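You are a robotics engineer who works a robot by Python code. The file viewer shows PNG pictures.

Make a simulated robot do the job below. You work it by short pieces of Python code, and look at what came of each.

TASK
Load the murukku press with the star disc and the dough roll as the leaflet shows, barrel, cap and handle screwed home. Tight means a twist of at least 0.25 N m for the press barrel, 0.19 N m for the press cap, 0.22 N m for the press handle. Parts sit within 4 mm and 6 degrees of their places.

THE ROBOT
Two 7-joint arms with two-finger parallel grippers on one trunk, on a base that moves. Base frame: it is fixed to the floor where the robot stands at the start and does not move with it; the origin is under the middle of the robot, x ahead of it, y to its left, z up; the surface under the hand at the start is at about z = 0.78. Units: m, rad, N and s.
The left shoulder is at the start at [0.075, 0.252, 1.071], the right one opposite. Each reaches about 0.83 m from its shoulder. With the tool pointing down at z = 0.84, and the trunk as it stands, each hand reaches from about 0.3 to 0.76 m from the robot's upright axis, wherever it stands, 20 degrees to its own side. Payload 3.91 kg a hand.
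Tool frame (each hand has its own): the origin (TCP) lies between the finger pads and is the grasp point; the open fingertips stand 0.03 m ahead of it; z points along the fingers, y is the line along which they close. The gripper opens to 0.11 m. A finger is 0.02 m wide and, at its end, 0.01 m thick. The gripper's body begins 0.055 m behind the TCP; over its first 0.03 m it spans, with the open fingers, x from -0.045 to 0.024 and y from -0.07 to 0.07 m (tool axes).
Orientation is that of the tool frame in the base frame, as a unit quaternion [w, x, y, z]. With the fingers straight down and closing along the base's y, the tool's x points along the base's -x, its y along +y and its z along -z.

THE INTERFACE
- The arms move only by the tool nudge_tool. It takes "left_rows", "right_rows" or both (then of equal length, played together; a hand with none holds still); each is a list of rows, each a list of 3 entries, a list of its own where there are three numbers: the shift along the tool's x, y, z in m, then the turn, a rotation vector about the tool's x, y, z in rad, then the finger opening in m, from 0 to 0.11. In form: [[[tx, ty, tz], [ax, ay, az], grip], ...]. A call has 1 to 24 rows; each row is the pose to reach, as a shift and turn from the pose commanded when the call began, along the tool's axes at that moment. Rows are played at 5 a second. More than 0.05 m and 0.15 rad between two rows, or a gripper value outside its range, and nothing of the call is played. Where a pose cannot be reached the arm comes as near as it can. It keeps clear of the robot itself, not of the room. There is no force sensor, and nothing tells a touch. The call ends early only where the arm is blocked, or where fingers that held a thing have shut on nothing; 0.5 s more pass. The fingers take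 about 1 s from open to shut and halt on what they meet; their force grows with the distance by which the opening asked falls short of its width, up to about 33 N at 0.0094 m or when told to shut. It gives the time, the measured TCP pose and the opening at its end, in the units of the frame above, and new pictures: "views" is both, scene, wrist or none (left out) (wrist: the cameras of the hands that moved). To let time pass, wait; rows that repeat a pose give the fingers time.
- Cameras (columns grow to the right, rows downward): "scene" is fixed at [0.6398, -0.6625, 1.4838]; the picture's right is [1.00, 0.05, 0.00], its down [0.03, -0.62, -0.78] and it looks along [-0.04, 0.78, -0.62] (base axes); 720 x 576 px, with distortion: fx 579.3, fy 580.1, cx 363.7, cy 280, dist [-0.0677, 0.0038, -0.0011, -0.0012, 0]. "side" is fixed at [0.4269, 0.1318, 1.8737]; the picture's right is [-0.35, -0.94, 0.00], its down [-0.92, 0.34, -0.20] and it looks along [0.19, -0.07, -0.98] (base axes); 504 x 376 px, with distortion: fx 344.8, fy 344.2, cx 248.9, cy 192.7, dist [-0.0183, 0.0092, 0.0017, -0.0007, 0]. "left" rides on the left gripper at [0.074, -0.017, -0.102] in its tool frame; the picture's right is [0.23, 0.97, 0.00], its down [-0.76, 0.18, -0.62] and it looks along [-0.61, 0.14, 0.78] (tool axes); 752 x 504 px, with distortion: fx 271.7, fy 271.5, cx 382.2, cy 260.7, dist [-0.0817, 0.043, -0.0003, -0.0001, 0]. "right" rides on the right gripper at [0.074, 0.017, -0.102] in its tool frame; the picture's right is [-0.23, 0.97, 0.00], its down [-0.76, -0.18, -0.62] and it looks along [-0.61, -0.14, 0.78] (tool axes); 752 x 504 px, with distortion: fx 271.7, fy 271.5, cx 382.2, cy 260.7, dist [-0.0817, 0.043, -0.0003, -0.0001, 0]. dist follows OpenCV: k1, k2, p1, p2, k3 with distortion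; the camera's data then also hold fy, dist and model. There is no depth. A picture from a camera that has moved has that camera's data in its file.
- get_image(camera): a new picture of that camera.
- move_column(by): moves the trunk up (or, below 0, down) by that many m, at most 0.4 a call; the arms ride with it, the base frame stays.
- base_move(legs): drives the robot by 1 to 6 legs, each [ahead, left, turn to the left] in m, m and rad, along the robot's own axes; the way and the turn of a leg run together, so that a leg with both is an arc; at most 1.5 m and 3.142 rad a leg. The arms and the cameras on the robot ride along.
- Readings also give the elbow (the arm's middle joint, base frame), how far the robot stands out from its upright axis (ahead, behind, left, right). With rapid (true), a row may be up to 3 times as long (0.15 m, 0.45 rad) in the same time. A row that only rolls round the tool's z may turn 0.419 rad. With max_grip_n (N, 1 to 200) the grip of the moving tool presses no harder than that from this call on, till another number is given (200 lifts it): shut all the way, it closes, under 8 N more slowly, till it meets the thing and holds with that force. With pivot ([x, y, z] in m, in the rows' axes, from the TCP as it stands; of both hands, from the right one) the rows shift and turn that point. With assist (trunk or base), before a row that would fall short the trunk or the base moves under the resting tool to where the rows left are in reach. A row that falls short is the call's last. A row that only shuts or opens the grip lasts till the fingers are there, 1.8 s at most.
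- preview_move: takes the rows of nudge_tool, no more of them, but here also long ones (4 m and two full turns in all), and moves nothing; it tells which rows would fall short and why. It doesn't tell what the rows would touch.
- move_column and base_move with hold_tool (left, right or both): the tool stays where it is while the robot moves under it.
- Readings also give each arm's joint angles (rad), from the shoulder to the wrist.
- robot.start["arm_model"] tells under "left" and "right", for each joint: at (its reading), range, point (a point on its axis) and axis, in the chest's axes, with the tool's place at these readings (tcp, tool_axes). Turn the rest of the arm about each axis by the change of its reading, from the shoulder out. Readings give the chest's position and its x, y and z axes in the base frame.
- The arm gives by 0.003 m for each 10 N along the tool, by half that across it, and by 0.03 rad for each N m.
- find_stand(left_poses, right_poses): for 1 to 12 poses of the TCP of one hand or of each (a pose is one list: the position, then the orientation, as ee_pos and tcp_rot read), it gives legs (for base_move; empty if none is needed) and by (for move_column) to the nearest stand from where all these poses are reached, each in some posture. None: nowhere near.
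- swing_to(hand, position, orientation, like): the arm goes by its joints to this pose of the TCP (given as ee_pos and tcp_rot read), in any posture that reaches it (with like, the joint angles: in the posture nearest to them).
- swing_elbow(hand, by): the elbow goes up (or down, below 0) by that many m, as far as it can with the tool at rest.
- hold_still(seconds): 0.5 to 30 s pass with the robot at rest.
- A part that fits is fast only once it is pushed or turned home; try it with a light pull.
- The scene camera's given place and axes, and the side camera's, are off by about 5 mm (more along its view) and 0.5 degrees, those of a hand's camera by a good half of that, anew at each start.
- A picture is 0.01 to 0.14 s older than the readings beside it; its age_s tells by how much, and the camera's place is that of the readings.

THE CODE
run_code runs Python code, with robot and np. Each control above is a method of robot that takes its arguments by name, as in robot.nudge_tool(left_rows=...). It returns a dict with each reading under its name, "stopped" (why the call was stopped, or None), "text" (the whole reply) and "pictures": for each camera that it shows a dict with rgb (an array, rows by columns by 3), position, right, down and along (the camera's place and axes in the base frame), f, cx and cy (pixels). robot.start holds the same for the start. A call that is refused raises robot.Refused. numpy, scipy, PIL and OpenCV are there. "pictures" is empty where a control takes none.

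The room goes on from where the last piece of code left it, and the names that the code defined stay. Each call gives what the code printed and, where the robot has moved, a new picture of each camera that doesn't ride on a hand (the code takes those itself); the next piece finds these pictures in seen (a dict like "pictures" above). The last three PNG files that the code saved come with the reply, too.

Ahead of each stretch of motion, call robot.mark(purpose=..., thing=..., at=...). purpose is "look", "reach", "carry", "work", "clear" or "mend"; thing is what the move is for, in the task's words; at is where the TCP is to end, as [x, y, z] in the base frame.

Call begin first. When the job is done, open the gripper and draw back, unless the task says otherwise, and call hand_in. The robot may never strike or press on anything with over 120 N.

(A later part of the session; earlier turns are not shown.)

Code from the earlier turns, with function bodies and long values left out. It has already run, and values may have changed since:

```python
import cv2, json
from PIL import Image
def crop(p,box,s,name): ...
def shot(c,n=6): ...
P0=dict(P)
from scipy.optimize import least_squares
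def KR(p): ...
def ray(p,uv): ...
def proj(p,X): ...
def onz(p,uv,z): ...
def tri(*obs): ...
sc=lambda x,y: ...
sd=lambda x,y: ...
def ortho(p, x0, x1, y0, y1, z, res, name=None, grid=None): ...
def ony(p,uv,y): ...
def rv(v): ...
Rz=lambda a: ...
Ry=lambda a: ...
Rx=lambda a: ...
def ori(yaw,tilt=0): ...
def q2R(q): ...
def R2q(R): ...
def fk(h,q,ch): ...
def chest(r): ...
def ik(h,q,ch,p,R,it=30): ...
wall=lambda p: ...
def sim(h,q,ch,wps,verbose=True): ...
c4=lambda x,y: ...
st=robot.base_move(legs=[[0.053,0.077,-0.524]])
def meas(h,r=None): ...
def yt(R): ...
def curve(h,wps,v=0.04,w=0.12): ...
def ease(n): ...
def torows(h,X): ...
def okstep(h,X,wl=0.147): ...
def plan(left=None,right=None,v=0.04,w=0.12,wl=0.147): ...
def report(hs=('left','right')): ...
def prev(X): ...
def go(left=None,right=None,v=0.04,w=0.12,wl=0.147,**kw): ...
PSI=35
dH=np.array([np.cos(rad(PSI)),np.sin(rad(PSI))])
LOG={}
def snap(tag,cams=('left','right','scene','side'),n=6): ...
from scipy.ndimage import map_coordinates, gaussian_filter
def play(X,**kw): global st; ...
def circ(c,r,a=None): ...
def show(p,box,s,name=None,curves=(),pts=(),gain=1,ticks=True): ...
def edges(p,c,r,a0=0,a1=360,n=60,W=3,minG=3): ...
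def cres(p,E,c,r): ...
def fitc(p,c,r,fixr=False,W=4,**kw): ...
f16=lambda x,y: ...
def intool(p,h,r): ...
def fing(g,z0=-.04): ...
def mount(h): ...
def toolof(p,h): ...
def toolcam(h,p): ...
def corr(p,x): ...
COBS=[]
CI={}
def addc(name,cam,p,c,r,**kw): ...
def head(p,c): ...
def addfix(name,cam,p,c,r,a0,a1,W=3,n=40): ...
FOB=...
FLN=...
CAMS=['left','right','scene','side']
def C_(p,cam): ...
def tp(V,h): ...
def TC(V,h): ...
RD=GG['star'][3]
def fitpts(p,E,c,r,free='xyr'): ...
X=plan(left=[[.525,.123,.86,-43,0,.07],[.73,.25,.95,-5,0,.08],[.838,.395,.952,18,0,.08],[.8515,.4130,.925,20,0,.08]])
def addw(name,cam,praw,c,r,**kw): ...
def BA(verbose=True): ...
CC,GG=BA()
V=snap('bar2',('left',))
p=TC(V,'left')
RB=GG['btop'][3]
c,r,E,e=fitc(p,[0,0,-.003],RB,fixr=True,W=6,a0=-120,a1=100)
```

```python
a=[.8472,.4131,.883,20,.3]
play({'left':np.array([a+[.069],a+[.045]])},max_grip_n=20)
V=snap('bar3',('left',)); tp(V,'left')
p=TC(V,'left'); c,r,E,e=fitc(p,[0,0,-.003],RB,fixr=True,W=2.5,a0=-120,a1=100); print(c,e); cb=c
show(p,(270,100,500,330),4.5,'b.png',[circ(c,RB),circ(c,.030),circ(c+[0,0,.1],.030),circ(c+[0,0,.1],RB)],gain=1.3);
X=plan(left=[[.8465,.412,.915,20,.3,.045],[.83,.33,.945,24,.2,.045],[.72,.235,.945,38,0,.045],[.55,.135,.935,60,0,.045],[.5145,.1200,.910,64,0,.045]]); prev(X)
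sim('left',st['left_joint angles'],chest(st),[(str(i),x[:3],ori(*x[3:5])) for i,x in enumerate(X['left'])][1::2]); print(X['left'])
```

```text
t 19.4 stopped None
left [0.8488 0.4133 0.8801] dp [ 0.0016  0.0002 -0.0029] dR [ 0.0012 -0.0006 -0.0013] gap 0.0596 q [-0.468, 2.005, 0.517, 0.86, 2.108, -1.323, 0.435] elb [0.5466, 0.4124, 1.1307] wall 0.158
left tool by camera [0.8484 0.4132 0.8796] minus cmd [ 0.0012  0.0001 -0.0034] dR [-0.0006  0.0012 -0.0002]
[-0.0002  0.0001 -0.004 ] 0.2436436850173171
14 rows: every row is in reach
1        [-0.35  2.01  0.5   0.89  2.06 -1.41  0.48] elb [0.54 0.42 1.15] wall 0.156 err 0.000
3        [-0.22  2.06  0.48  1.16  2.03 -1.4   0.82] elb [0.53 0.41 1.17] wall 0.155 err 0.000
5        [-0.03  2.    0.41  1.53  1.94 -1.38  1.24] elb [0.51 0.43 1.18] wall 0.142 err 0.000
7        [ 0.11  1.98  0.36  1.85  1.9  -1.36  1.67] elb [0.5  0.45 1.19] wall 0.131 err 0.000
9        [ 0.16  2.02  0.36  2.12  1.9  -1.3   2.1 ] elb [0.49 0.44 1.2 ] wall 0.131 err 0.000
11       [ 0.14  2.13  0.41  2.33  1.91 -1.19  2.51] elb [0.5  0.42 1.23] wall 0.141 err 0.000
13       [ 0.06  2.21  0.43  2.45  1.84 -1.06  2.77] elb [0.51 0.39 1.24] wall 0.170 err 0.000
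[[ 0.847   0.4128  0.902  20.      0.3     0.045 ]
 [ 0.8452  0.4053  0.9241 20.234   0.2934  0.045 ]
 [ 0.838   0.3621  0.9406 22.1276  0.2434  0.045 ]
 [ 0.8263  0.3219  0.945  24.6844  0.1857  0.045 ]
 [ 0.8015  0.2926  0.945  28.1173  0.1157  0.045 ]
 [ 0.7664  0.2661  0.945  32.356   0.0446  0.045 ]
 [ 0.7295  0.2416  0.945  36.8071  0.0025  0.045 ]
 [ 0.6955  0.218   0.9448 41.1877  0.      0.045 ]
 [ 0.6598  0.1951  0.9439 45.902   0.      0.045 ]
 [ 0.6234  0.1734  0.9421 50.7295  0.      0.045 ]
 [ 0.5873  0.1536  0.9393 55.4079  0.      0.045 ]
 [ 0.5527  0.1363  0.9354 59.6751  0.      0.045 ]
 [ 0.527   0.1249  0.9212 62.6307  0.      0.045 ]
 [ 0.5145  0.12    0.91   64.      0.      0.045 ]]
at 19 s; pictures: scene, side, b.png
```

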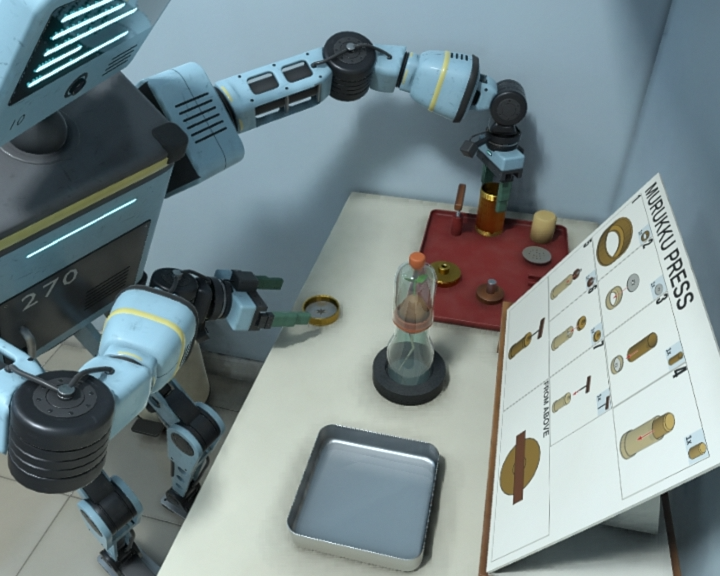

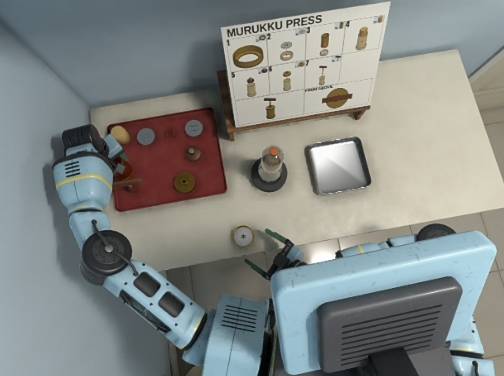

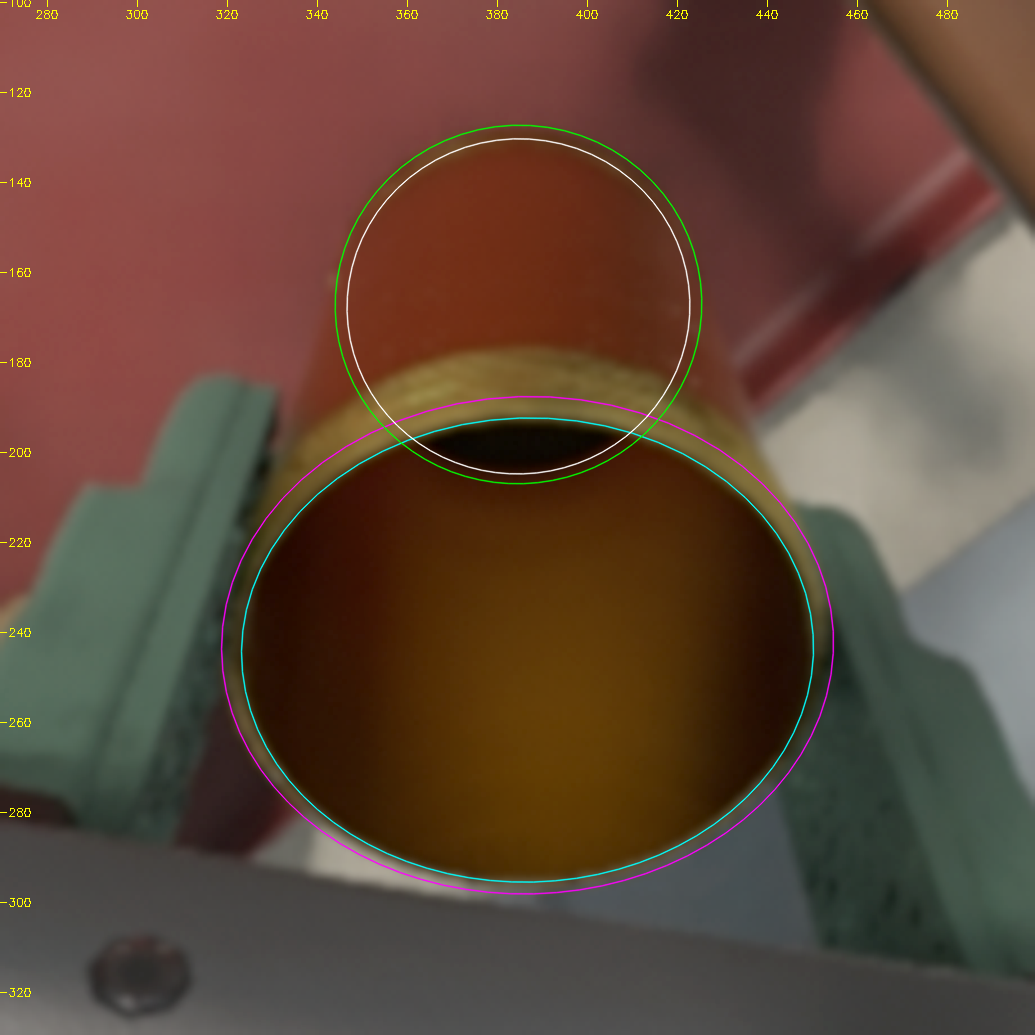

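```python
robot.mark(purpose='carry',thing='press barrel',at=[0.5145,0.120,0.885])
X=plan(left=[[.8475,.412,.915,20,.3,.045],[.835,.325,.945,24,.2,.045],[.72,.23,.945,38,0,.045],[.55,.135,.932,61,0,.045],[.5150,.1200,.904,66,0,.045]]); play(X)
V=snap('bar4'); tp(V,'left')
p=TC(V,'left'); c,r,E,e=fitc(p,cb,RB,fixr=True,W=2.5,a0=-120,a1=100); print(c,e)
show(p,(320,105,450,215),9,'a.png',gain=1.4)
show(V['right'],(300,110,470,260),7,'b.png',gain=1.2);
```

```text
t 22.7 stopped None
left [0.5175 0.1193 0.9062] dp [ 0.0025 -0.0007  0.0022] dR [ 0.0028 -0.0006  0.0013] gap 0.0596 q [0.049, 2.218, 0.429, 2.445, 1.834, -1.049, 2.805] elb [0.5099, 0.3911, 1.2414] wall 0.186
left tool by camera [0.5158 0.1212 0.9055] minus cmd [0.0008 0.0012 0.0015] dR [ 0.0003 -0.0016 -0.0012]
[-0.0005  0.0001 -0.0033] 0.3827230953967311
at 23 s; pictures: scene, side, a.png, b.png
```

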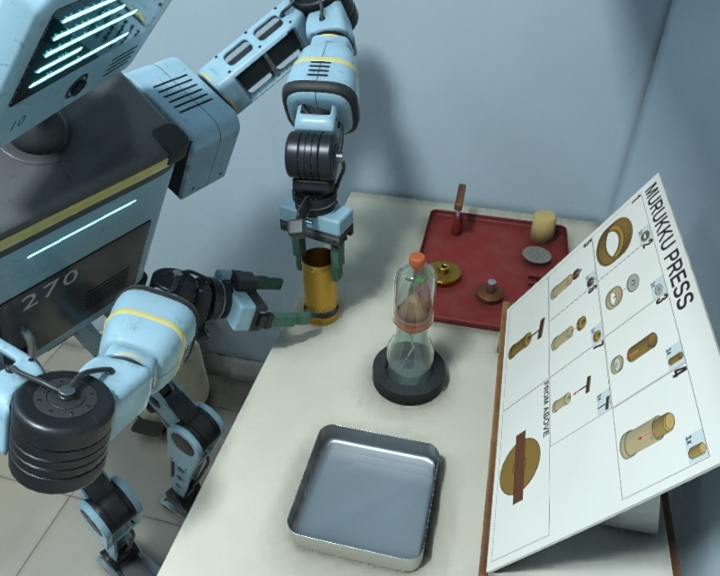

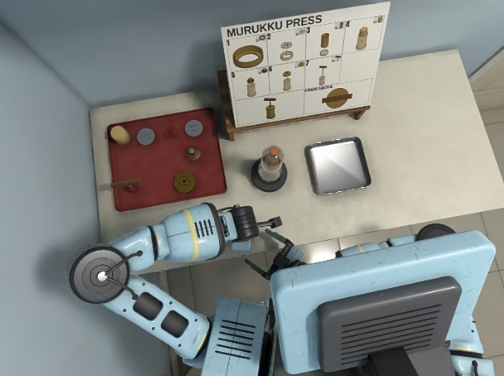

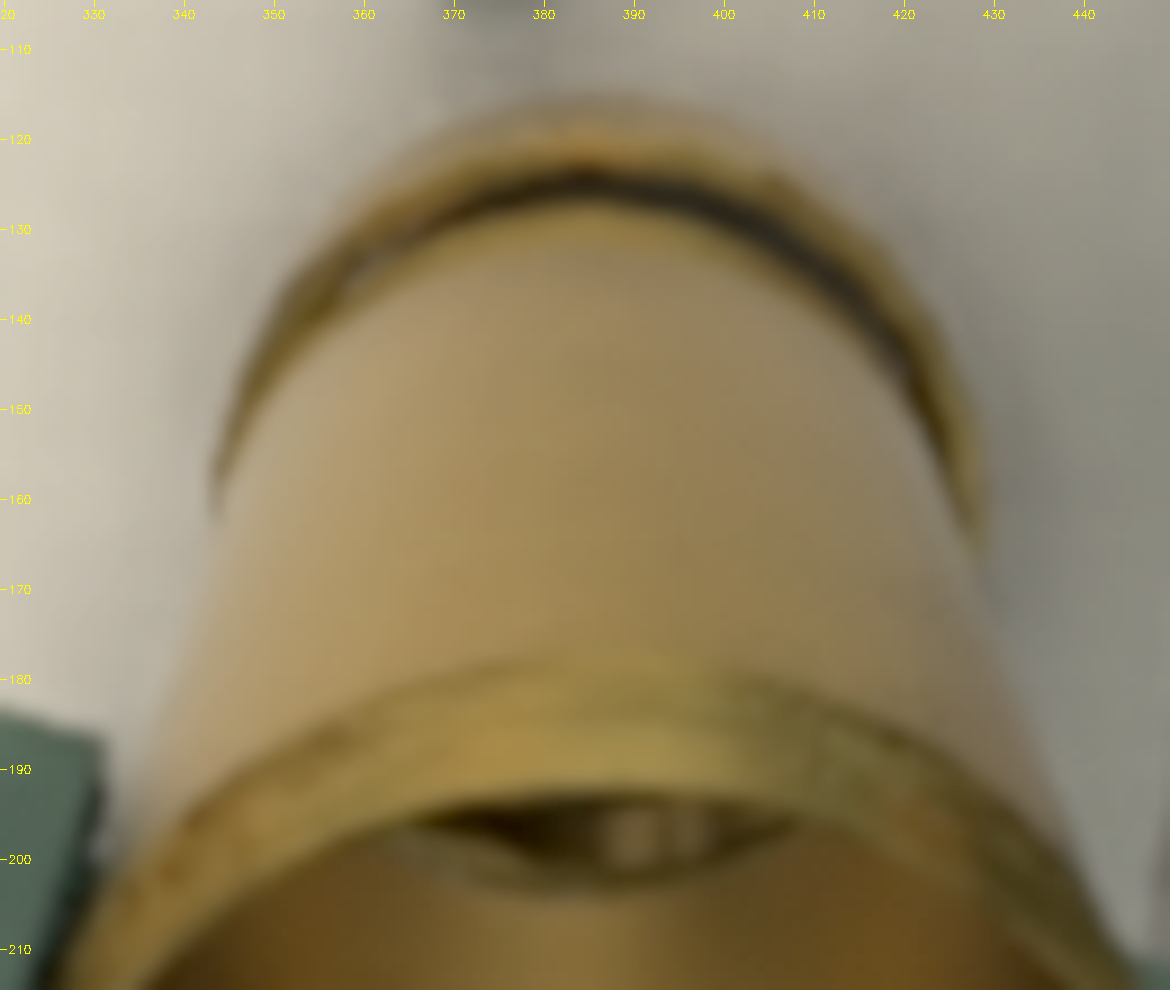

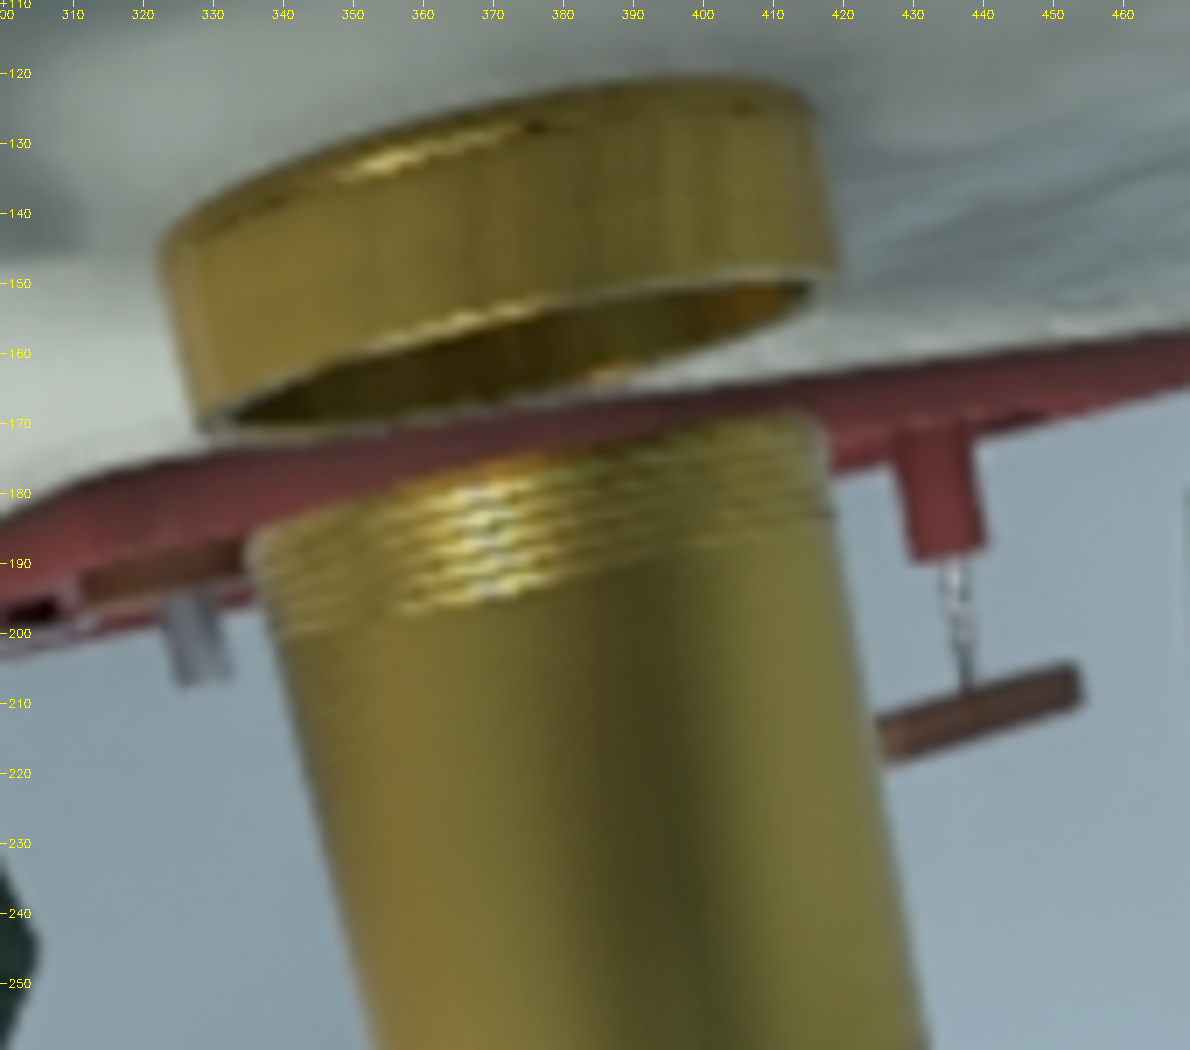

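```python
def elev(p,c,z0,z1,hw=.05,res=.0001,name=None,gain=1.2,grid=.01):
    # the picture laid on the upright plane through c that faces the camera; columns = to the right as seen
    d=np.array(c[:2])-p['position'][:2]; d/=np.linalg.norm(d); u=np.array([d[1],-d[0]])
    s=np.arange(-hw,hw+1e-9,res); zs=np.arange(z1,z0,-res); Z,Sx=np.meshgrid(zs,s,indexing='ij')
    W=np.c_[c[0]+Sx.ravel()*u[0],c[1]+Sx.ravel()*u[1],Z.ravel()]; uv=proj(p,W).astype(np.float32).reshape(len(zs),len(s),2)
    raw=cv2.remap(p['rgb'].astype(np.float32),uv[...,0],uv[...,1],cv2.INTER_CUBIC)
    im=(255*(np.clip(raw,0,255)/255)**(1/gain)).astype(np.uint8)
    for z in np.arange(np.ceil(z0/grid)*grid,z1,grid):
        r=min(int(round((z1-z)/res)),len(zs)-1); im[r,::6]=(0,255,255); cv2.putText(im,'%.3f'%z,(2,r-2),0,.4,(255,255,0),1)
    for x in np.arange(np.ceil(-hw/grid)*grid,hw,grid):
        k=int(round((x+hw)/res)); im[::6,k]=(0,255,255); cv2.putText(im,'%d'%round(x*1000),(k+2,12),0,.4,(255,255,0),1)
    if name: Image.fromarray(im).save(name)
    return im,raw,s,u
def sil(p,c,z0,z1,r,W=.004):
    _,raw,s,u=elev(p,c,z0,z1,r+W+.003); g=np.linalg.norm(np.gradient(gaussian_filter(raw,(0,4,0)),axis=1),axis=2).mean(0); o=[]
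    for sg in(-1,1):
        m=abs(s-sg*r)<W; o.append(s[m][g[m].argmax()])
    return round((o[0]+o[1])/2,4),round((o[1]-o[0])/2,4),u
RG=np.array([.5145,.1204])
pr=C_(V['right'],'right'); ps=C_(V['scene'],'scene')
for n,q in(('right',pr),('scene',ps)): print(n,'ring',sil(q,RG,.784,.795,.0333),'barrel',sil(q,RG,.822,.835,.030),sil(q,RG,.85,.865,.030))
elev(pr,RG,.77,.87,name='a.png');elev(ps,RG,.75,.85,name='b.png')
for z,r in((.096,.030),(.108,.0303),(.125,.033)):
    E=edges(p,[0,0,z],r,a0=-75,a1=50,W=1.8); print(z,fitpts(p,E,[0,0,z],r,'xy'))
```

```text
right ring (np.float64(0.0002), np.float64(0.0336), array([ 0.4858, -0.8741])) barrel (np.float64(0.0017), np.float64(0.0297), array([ 0.4858, -0.8741])) (np.float64(0.0016), np.float64(0.0296), array([ 0.4858, -0.8741]))
scene ring (np.float64(-0.0003), np.float64(0.0313), array([0.9878, 0.1559])) barrel (np.float64(0.0014), np.float64(0.0291), array([0.9878, 0.1559])) (np.float64(0.0027), np.float64(0.0304), array([0.9878, 0.1559]))
0.096 (array([-0.0005,  0.0002,  0.096 ]), 0.03, array([-0.2, -0.3, -0.3, -0.4, -0.6, -0.6, -0.8, -1. , -0.9, -1. ,  0.9,  1.2, -0.6, -0.3,  0. ,  0.2,  0.3,  0.3,  0.3,  0.4,  0.3,  0.2,  0.1,  0.2,  0.3,
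        0.3,  0.4,  0.3,  0.1,  0.2,  0.1,  0.1,  0.2,  0.1,  0.1,  0.1, -0.1, -0. , -0.1, -0.2, -0.6, -1.3, -1.2, -0.9, -0.8, -0.6]))
0.108 (array([0.0002, 0.0009, 0.108 ]), 0.0303, array([ 2.3,  2.1,  1.4,  0.1, -0.2, -0.1,  0. ,  0.3,  0.2,  0.2,  0. , -0.2, -0.5, -0.4, -0.3, -0.3, -0.2, -0.1, -0.2, -0.2, -0.2, -0.2, -0.2, -0.2, -0.4,
       -0.4, -0.5, -0.4,  0.2,  0.5,  0.6,  0.6,  0.5,  0.5,  0.5,  0.6]))
0.125 (array([-0.0004,  0.0008,  0.125 ]), 0.033, array([-0.4, -0.3, -0. , -0.1, -0.1, -0.1, -0.1, -0.3, -0.3, -0.3, -0.1, -0. , -0. , -0.1, -0.1, -0. ,  0.3,  0.2,  0.2,  0.4,  0.2,  0. ,  0.1,  0.3,  0.3,
        0.5,  0.9,  0.3,  0.4,  0.5, -1.7, -1.1, -0.6, -0.2, -0.4, -0.5, -0.2,  0.1]))
at 23 s; pictures: a.png, b.png
```

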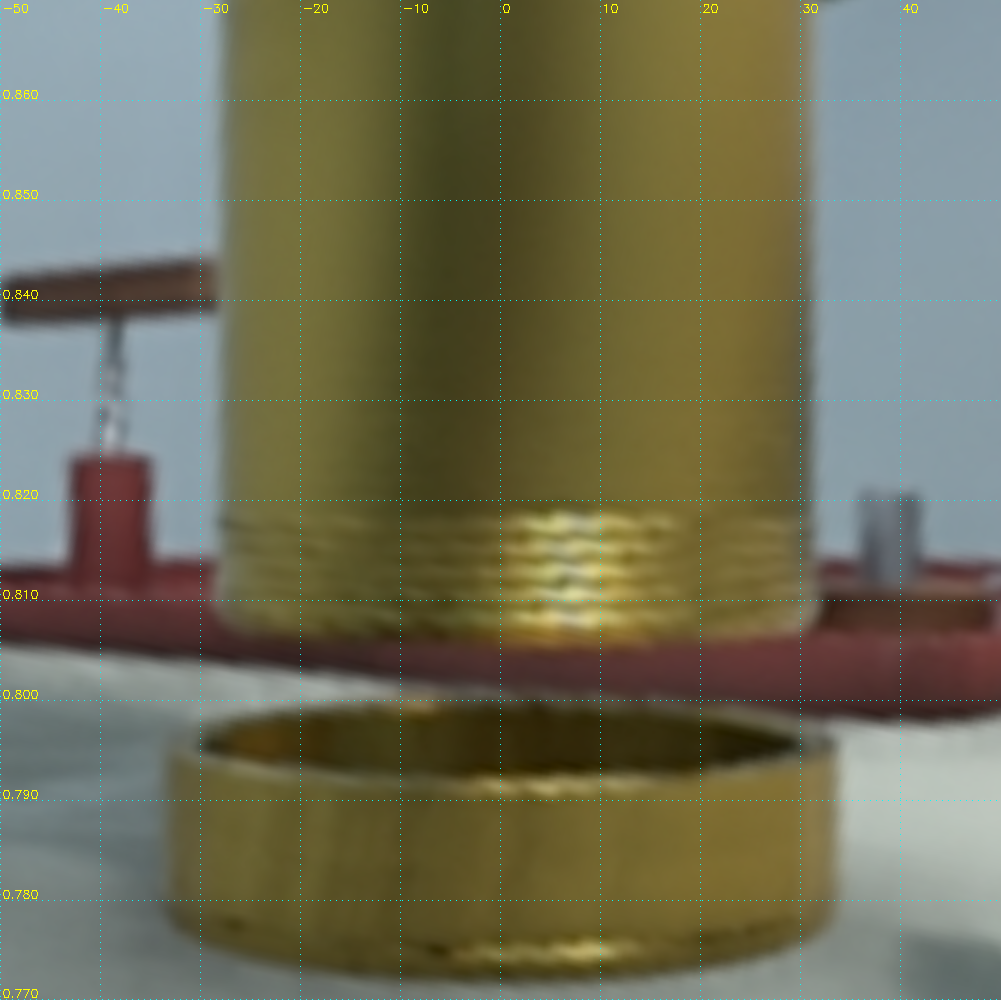

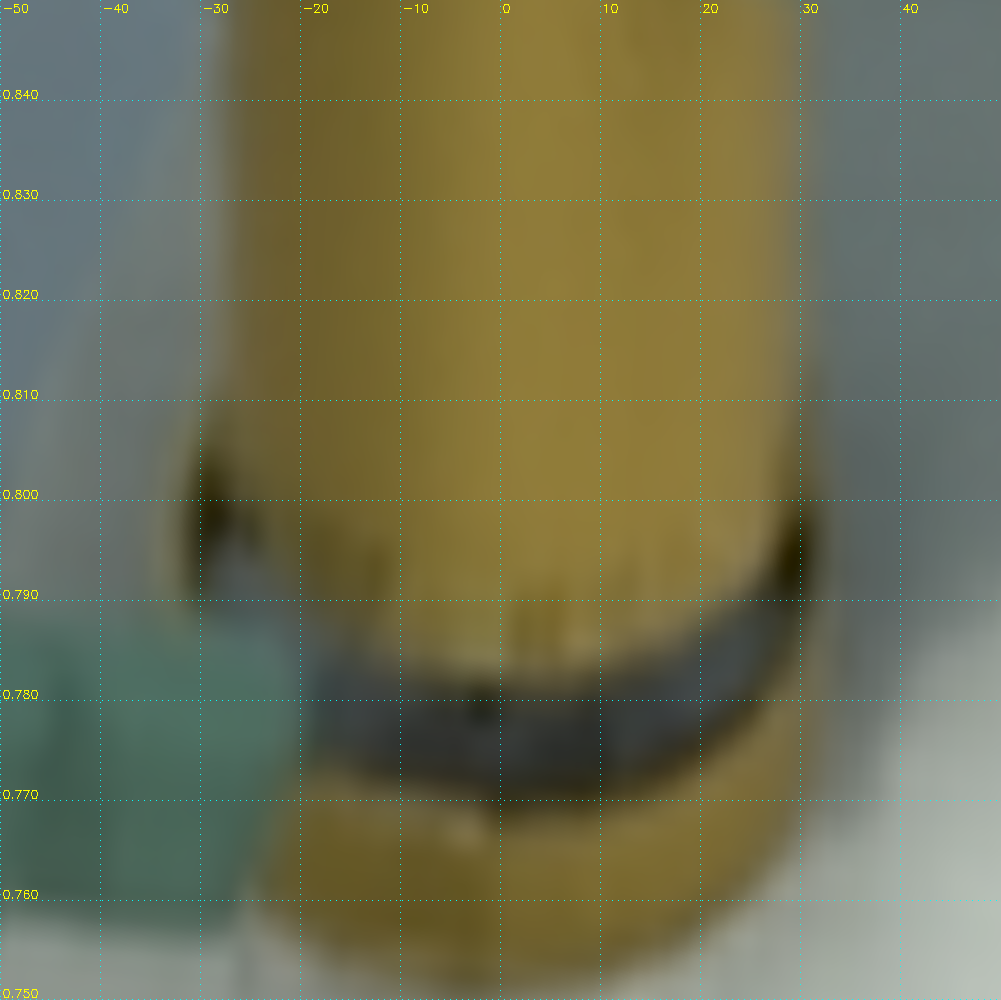

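```python
go(left=[[.5135,.1207,.8935,66,0,.045]],v=.012)
V=snap('bar5'); tp(V,'left')
def chk(V,zb=(.812,.825)):
    pr=C_(V['right'],'right'); ps=C_(V['scene'],'scene')
    for n,q in(('right',pr),('scene',ps)): print(n,'ring',sil(q,RG,.782,.793,.0333)[:2],'barrel',sil(q,RG,*zb,.030)[:2],sil(q,RG,.83,.845,.030)[:2])
    elev(pr,RG,.77,.85,name='a.png');elev(ps,RG,.75,.83,name='b.png')
    show(TC(V,'left'),(320,105,450,215),8,'c.png',gain=1.4)
chk(V)
```

```text
t 23.3 stopped None
left [0.5134 0.1192 0.8936] dp [-0.0001 -0.0015  0.0001] dR [ 0.0039 -0.0023  0.0013] gap 0.0596 q [0.019, 2.227, 0.417, 2.456, 1.791, -1.021, 2.833] elb [0.5153, 0.3858, 1.2428] wall 0.190
left tool by camera [0.5123 0.1215 0.8928] minus cmd [-0.0012  0.0008 -0.0007] dR [ 0.0032 -0.0009  0.0006]
right ring (np.float64(0.0003), np.float64(0.0335)) barrel (np.float64(-0.002), np.float64(0.032)) (np.float64(0.0), np.float64(0.03))
scene ring (np.float64(-0.0008), np.float64(0.0315)) barrel (np.float64(-0.0003), np.float64(0.0288)) (np.float64(-0.0), np.float64(0.0291))
at 23 s; pictures: scene, side, a.png, b.png, c.png
```

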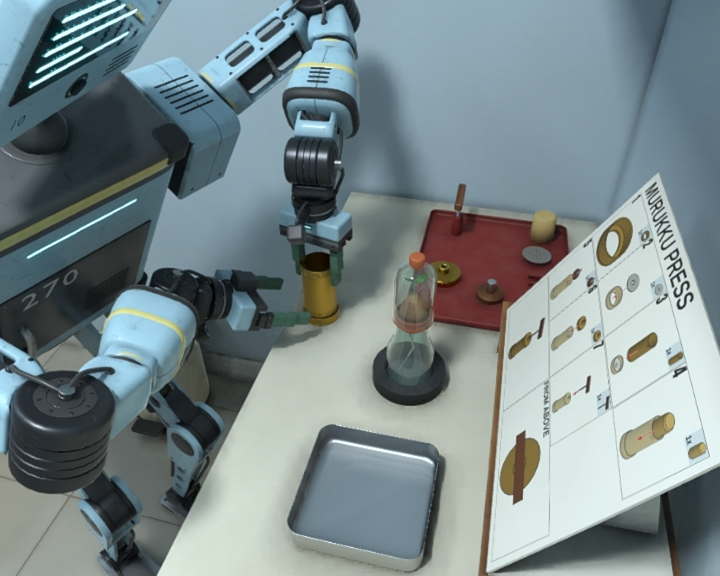

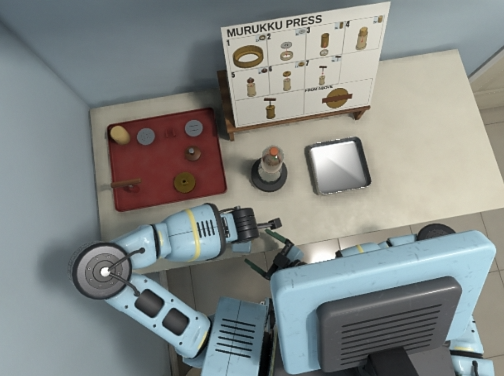

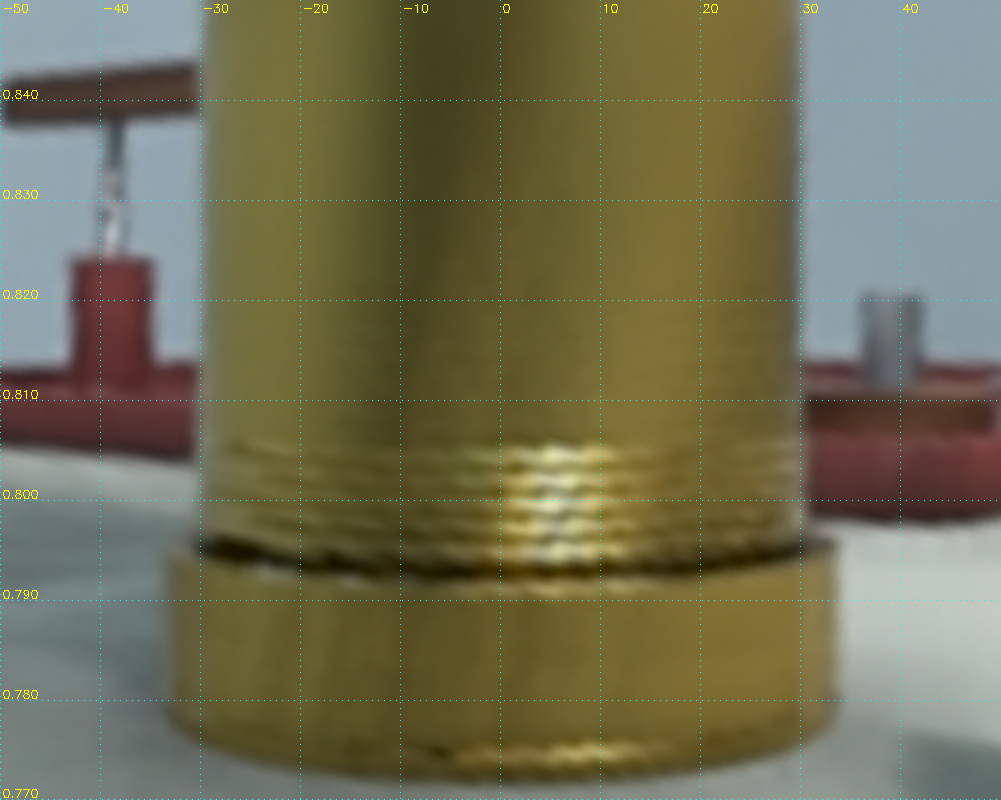

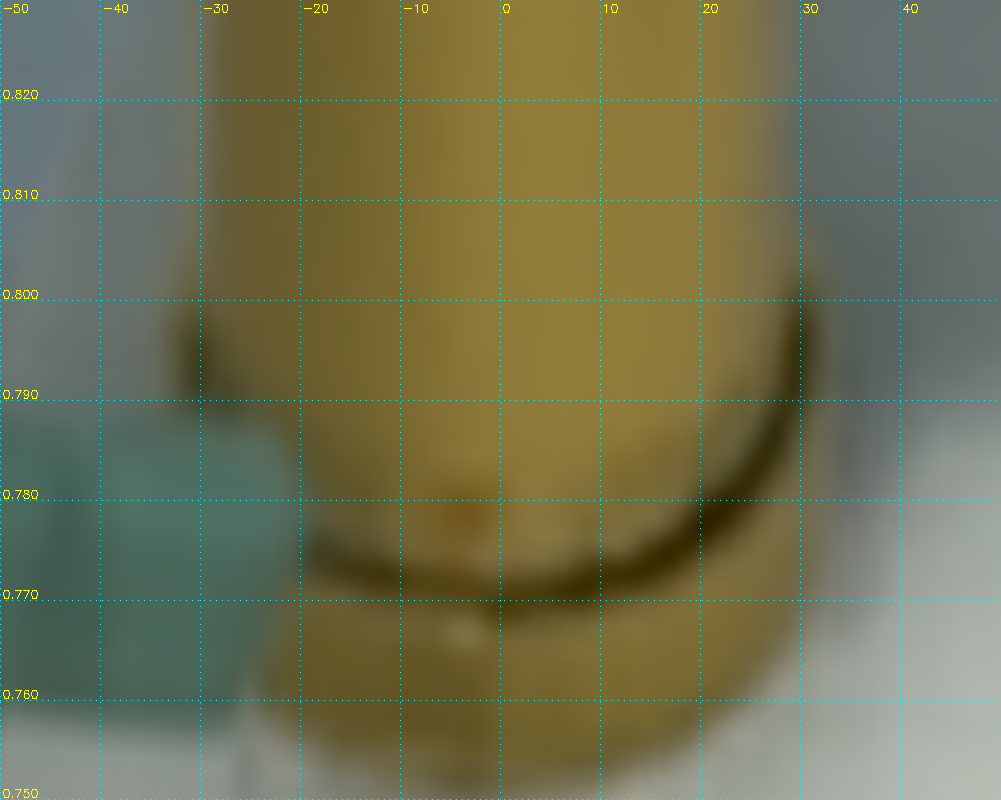

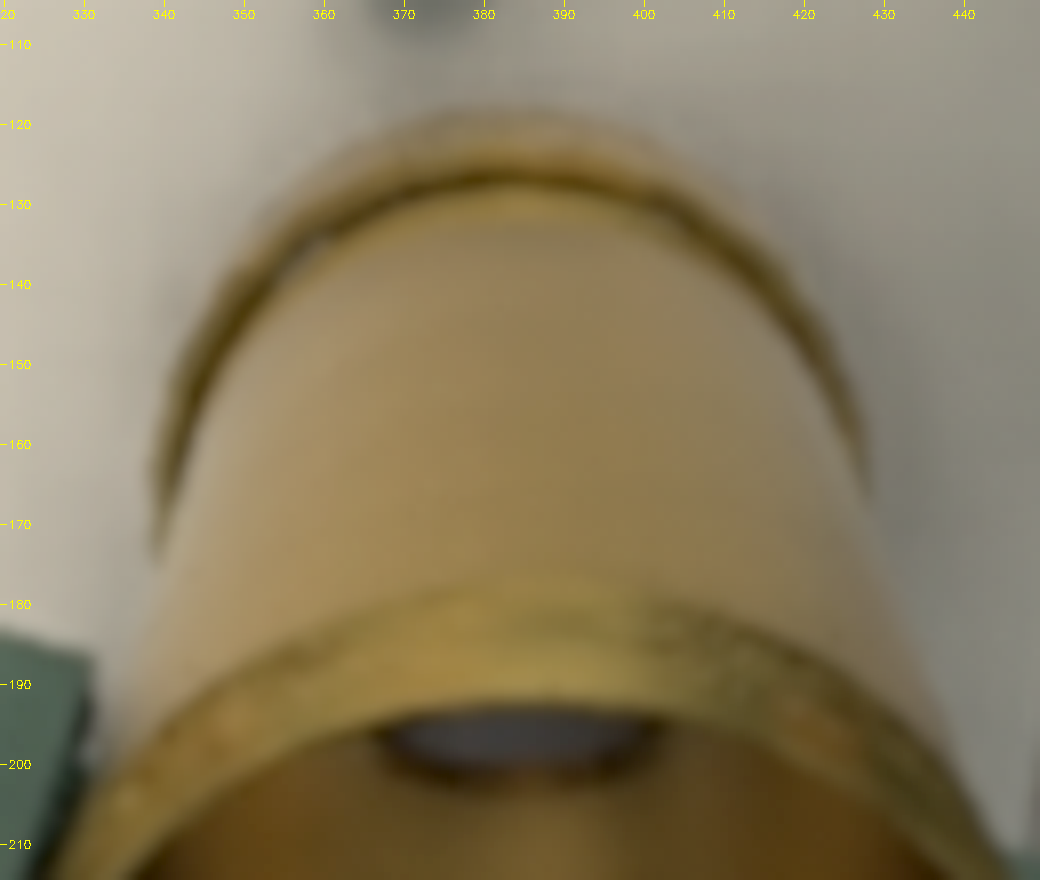

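```python
go(left=[[.5137,.1205,.8855,66,0,.045]],v=.005)
V=snap('bar6'); tp(V,'left'); chk(V)
```

```text
t 24.0 stopped None
left [0.5139 0.1215 0.886 ] dp [0.0002 0.001  0.0005] dR [ 0.0055 -0.0012 -0.0014] gap 0.0596 q [0.0, 2.227, 0.405, 2.459, 1.761, -1.004, 2.845] elb [0.517, 0.3859, 1.2371] wall 0.189
left tool by camera [0.5125 0.1216 0.8856] minus cmd [-0.0012  0.0011  0.0001] dR [0.0028 0.0008 0.    ]
right ring (np.float64(-0.0012), np.float64(0.0336)) barrel (np.float64(-0.0013), np.float64(0.0299)) (np.float64(-0.0015), np.float64(0.0299))
scene ring (np.float64(-0.0024), np.float64(0.032)) barrel (np.float64(-0.0012), np.float64(0.0278)) (np.float64(0.0018), np.float64(0.0309))
at 24 s; pictures: scene, side, a.png, b.png, c.png
```

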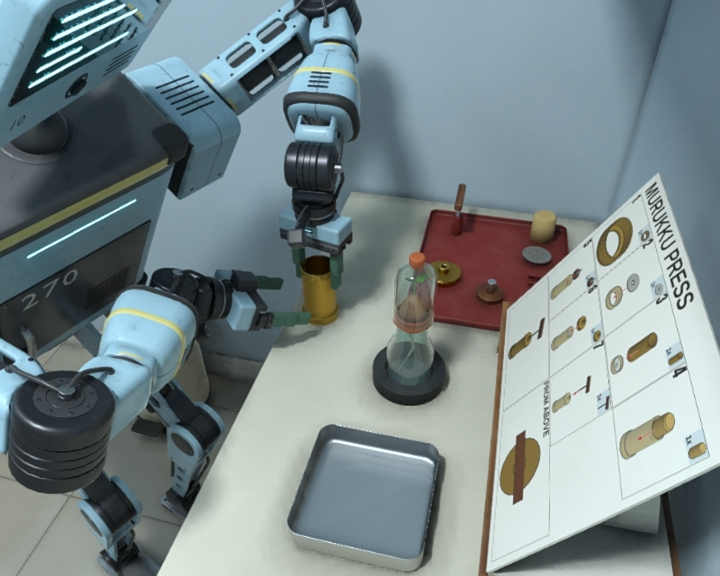

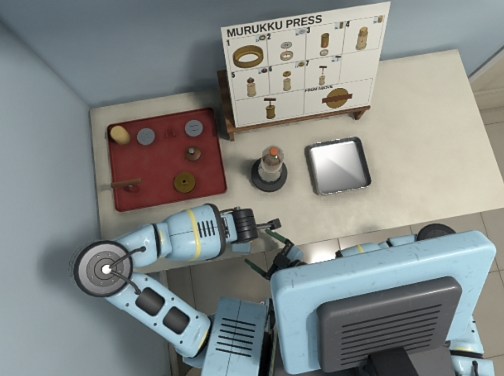

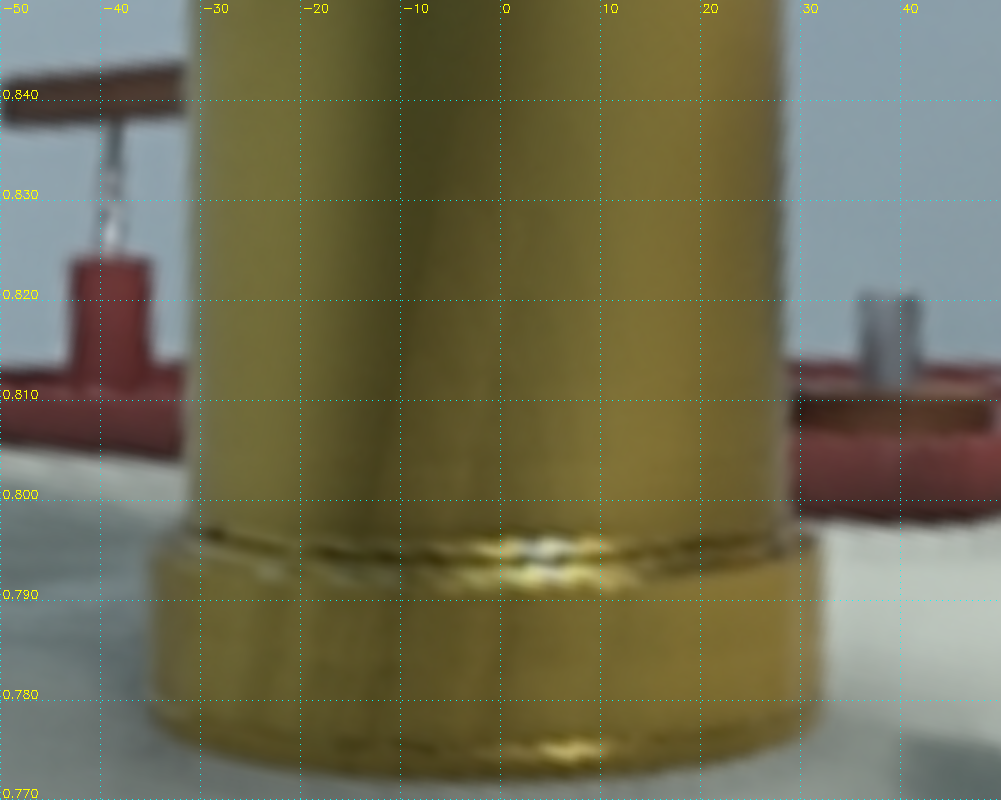

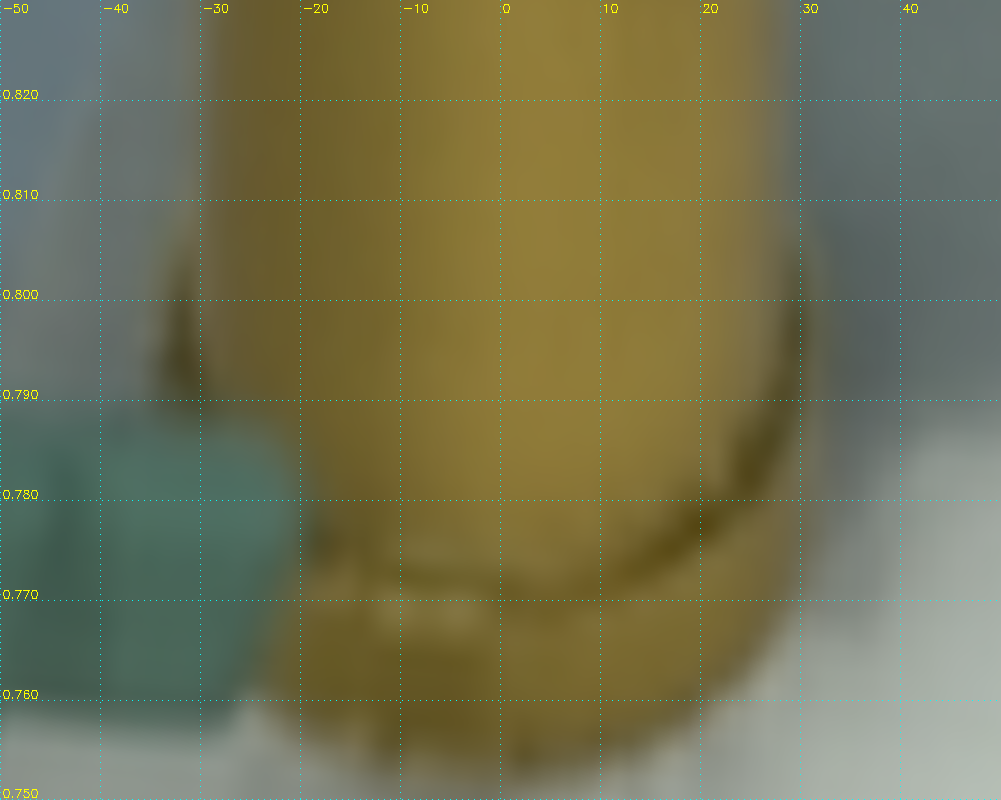

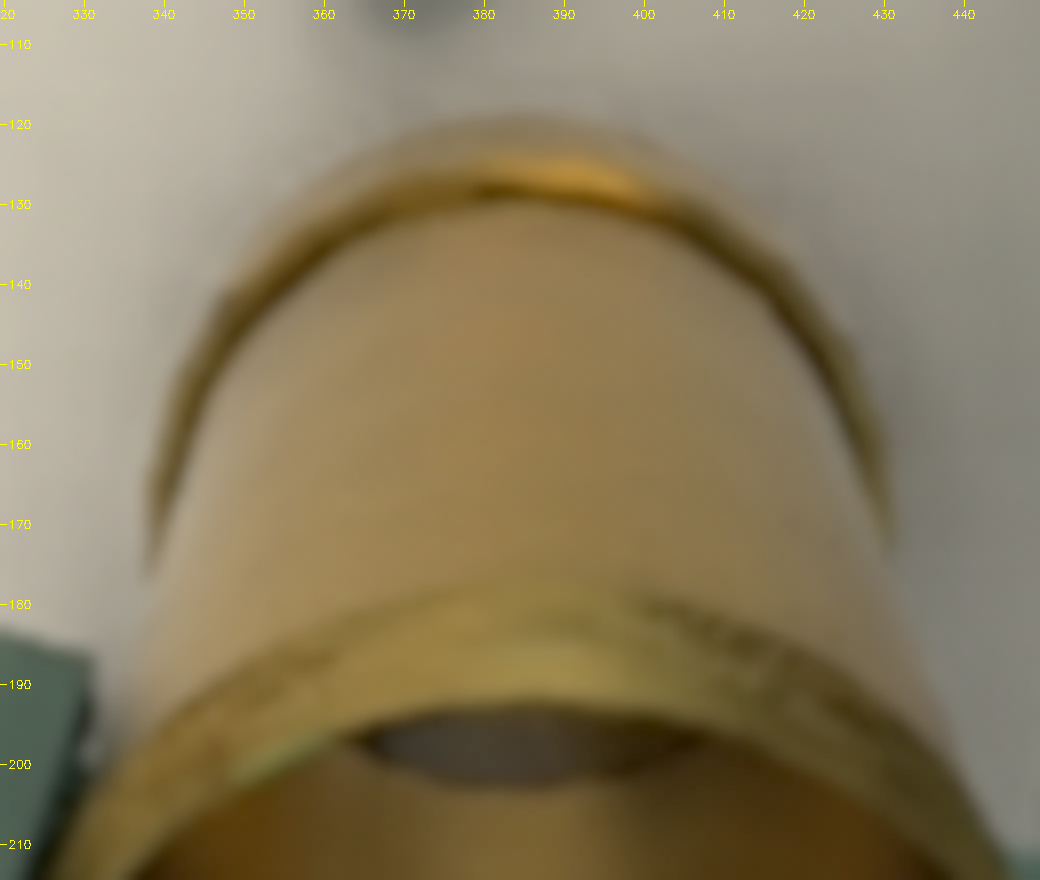

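```python
RG=np.array([.5132,.1212]); HT=RG-0.019*dH-np.array([-.0004,.0012])
X=plan(left=[[.5139,.1204,.8812,66,0,.045]],right=[[*(HT-0.025*dH),.808,PSI,75,.09],[*HT,.7988,PSI,78,.082]],v=.02,w=.08); prev(X)
robot.mark(purpose='reach',thing='press ring',at=[*HT,.799])
play(X)
V=snap('hold1'); tp(V,'left'); tp(V,'right')
show(V['left'],(250,60,520,260),4.4,'a.png',gain=1.2);show(V['right'],(0,0,752,504),1.6,'b.png');show(V['scene'],(220,240,370,360),7,'c.png');
```

```text
4 rows: every row is in reach
t 25.4 stopped None
left [0.5136 0.121  0.8858] dp [-0.0003  0.0006  0.0046] dR [ 0.0039 -0.0023 -0.0014] gap 0.0596 q [-0.007, 2.232, 0.407, 2.457, 1.758, -1.0, 2.848] elb [0.5184, 0.3819, 1.2364] wall 0.193
right [0.4969 0.1097 0.7986] dp [-0.0011  0.0006 -0.0002] dR [-0.0019  0.0024 -0.0024] gap 0.0816 q [1.691, -0.126, -1.976, 1.745, -0.417, -0.841, 1.698] elb [0.288, -0.286, 0.9261] wall 0.891
left tool by camera [0.5119 0.1218 0.8845] minus cmd [-0.002   0.0014  0.0033] dR [ 0.0043 -0.0018 -0.0019]
right tool by camera [0.4972 0.1098 0.7996] minus cmd [-0.0008  0.0007  0.0008] dR [-0.0011  0.0052 -0.0055]
at 25 s; pictures: scene, side, a.png, b.png, c.png
```

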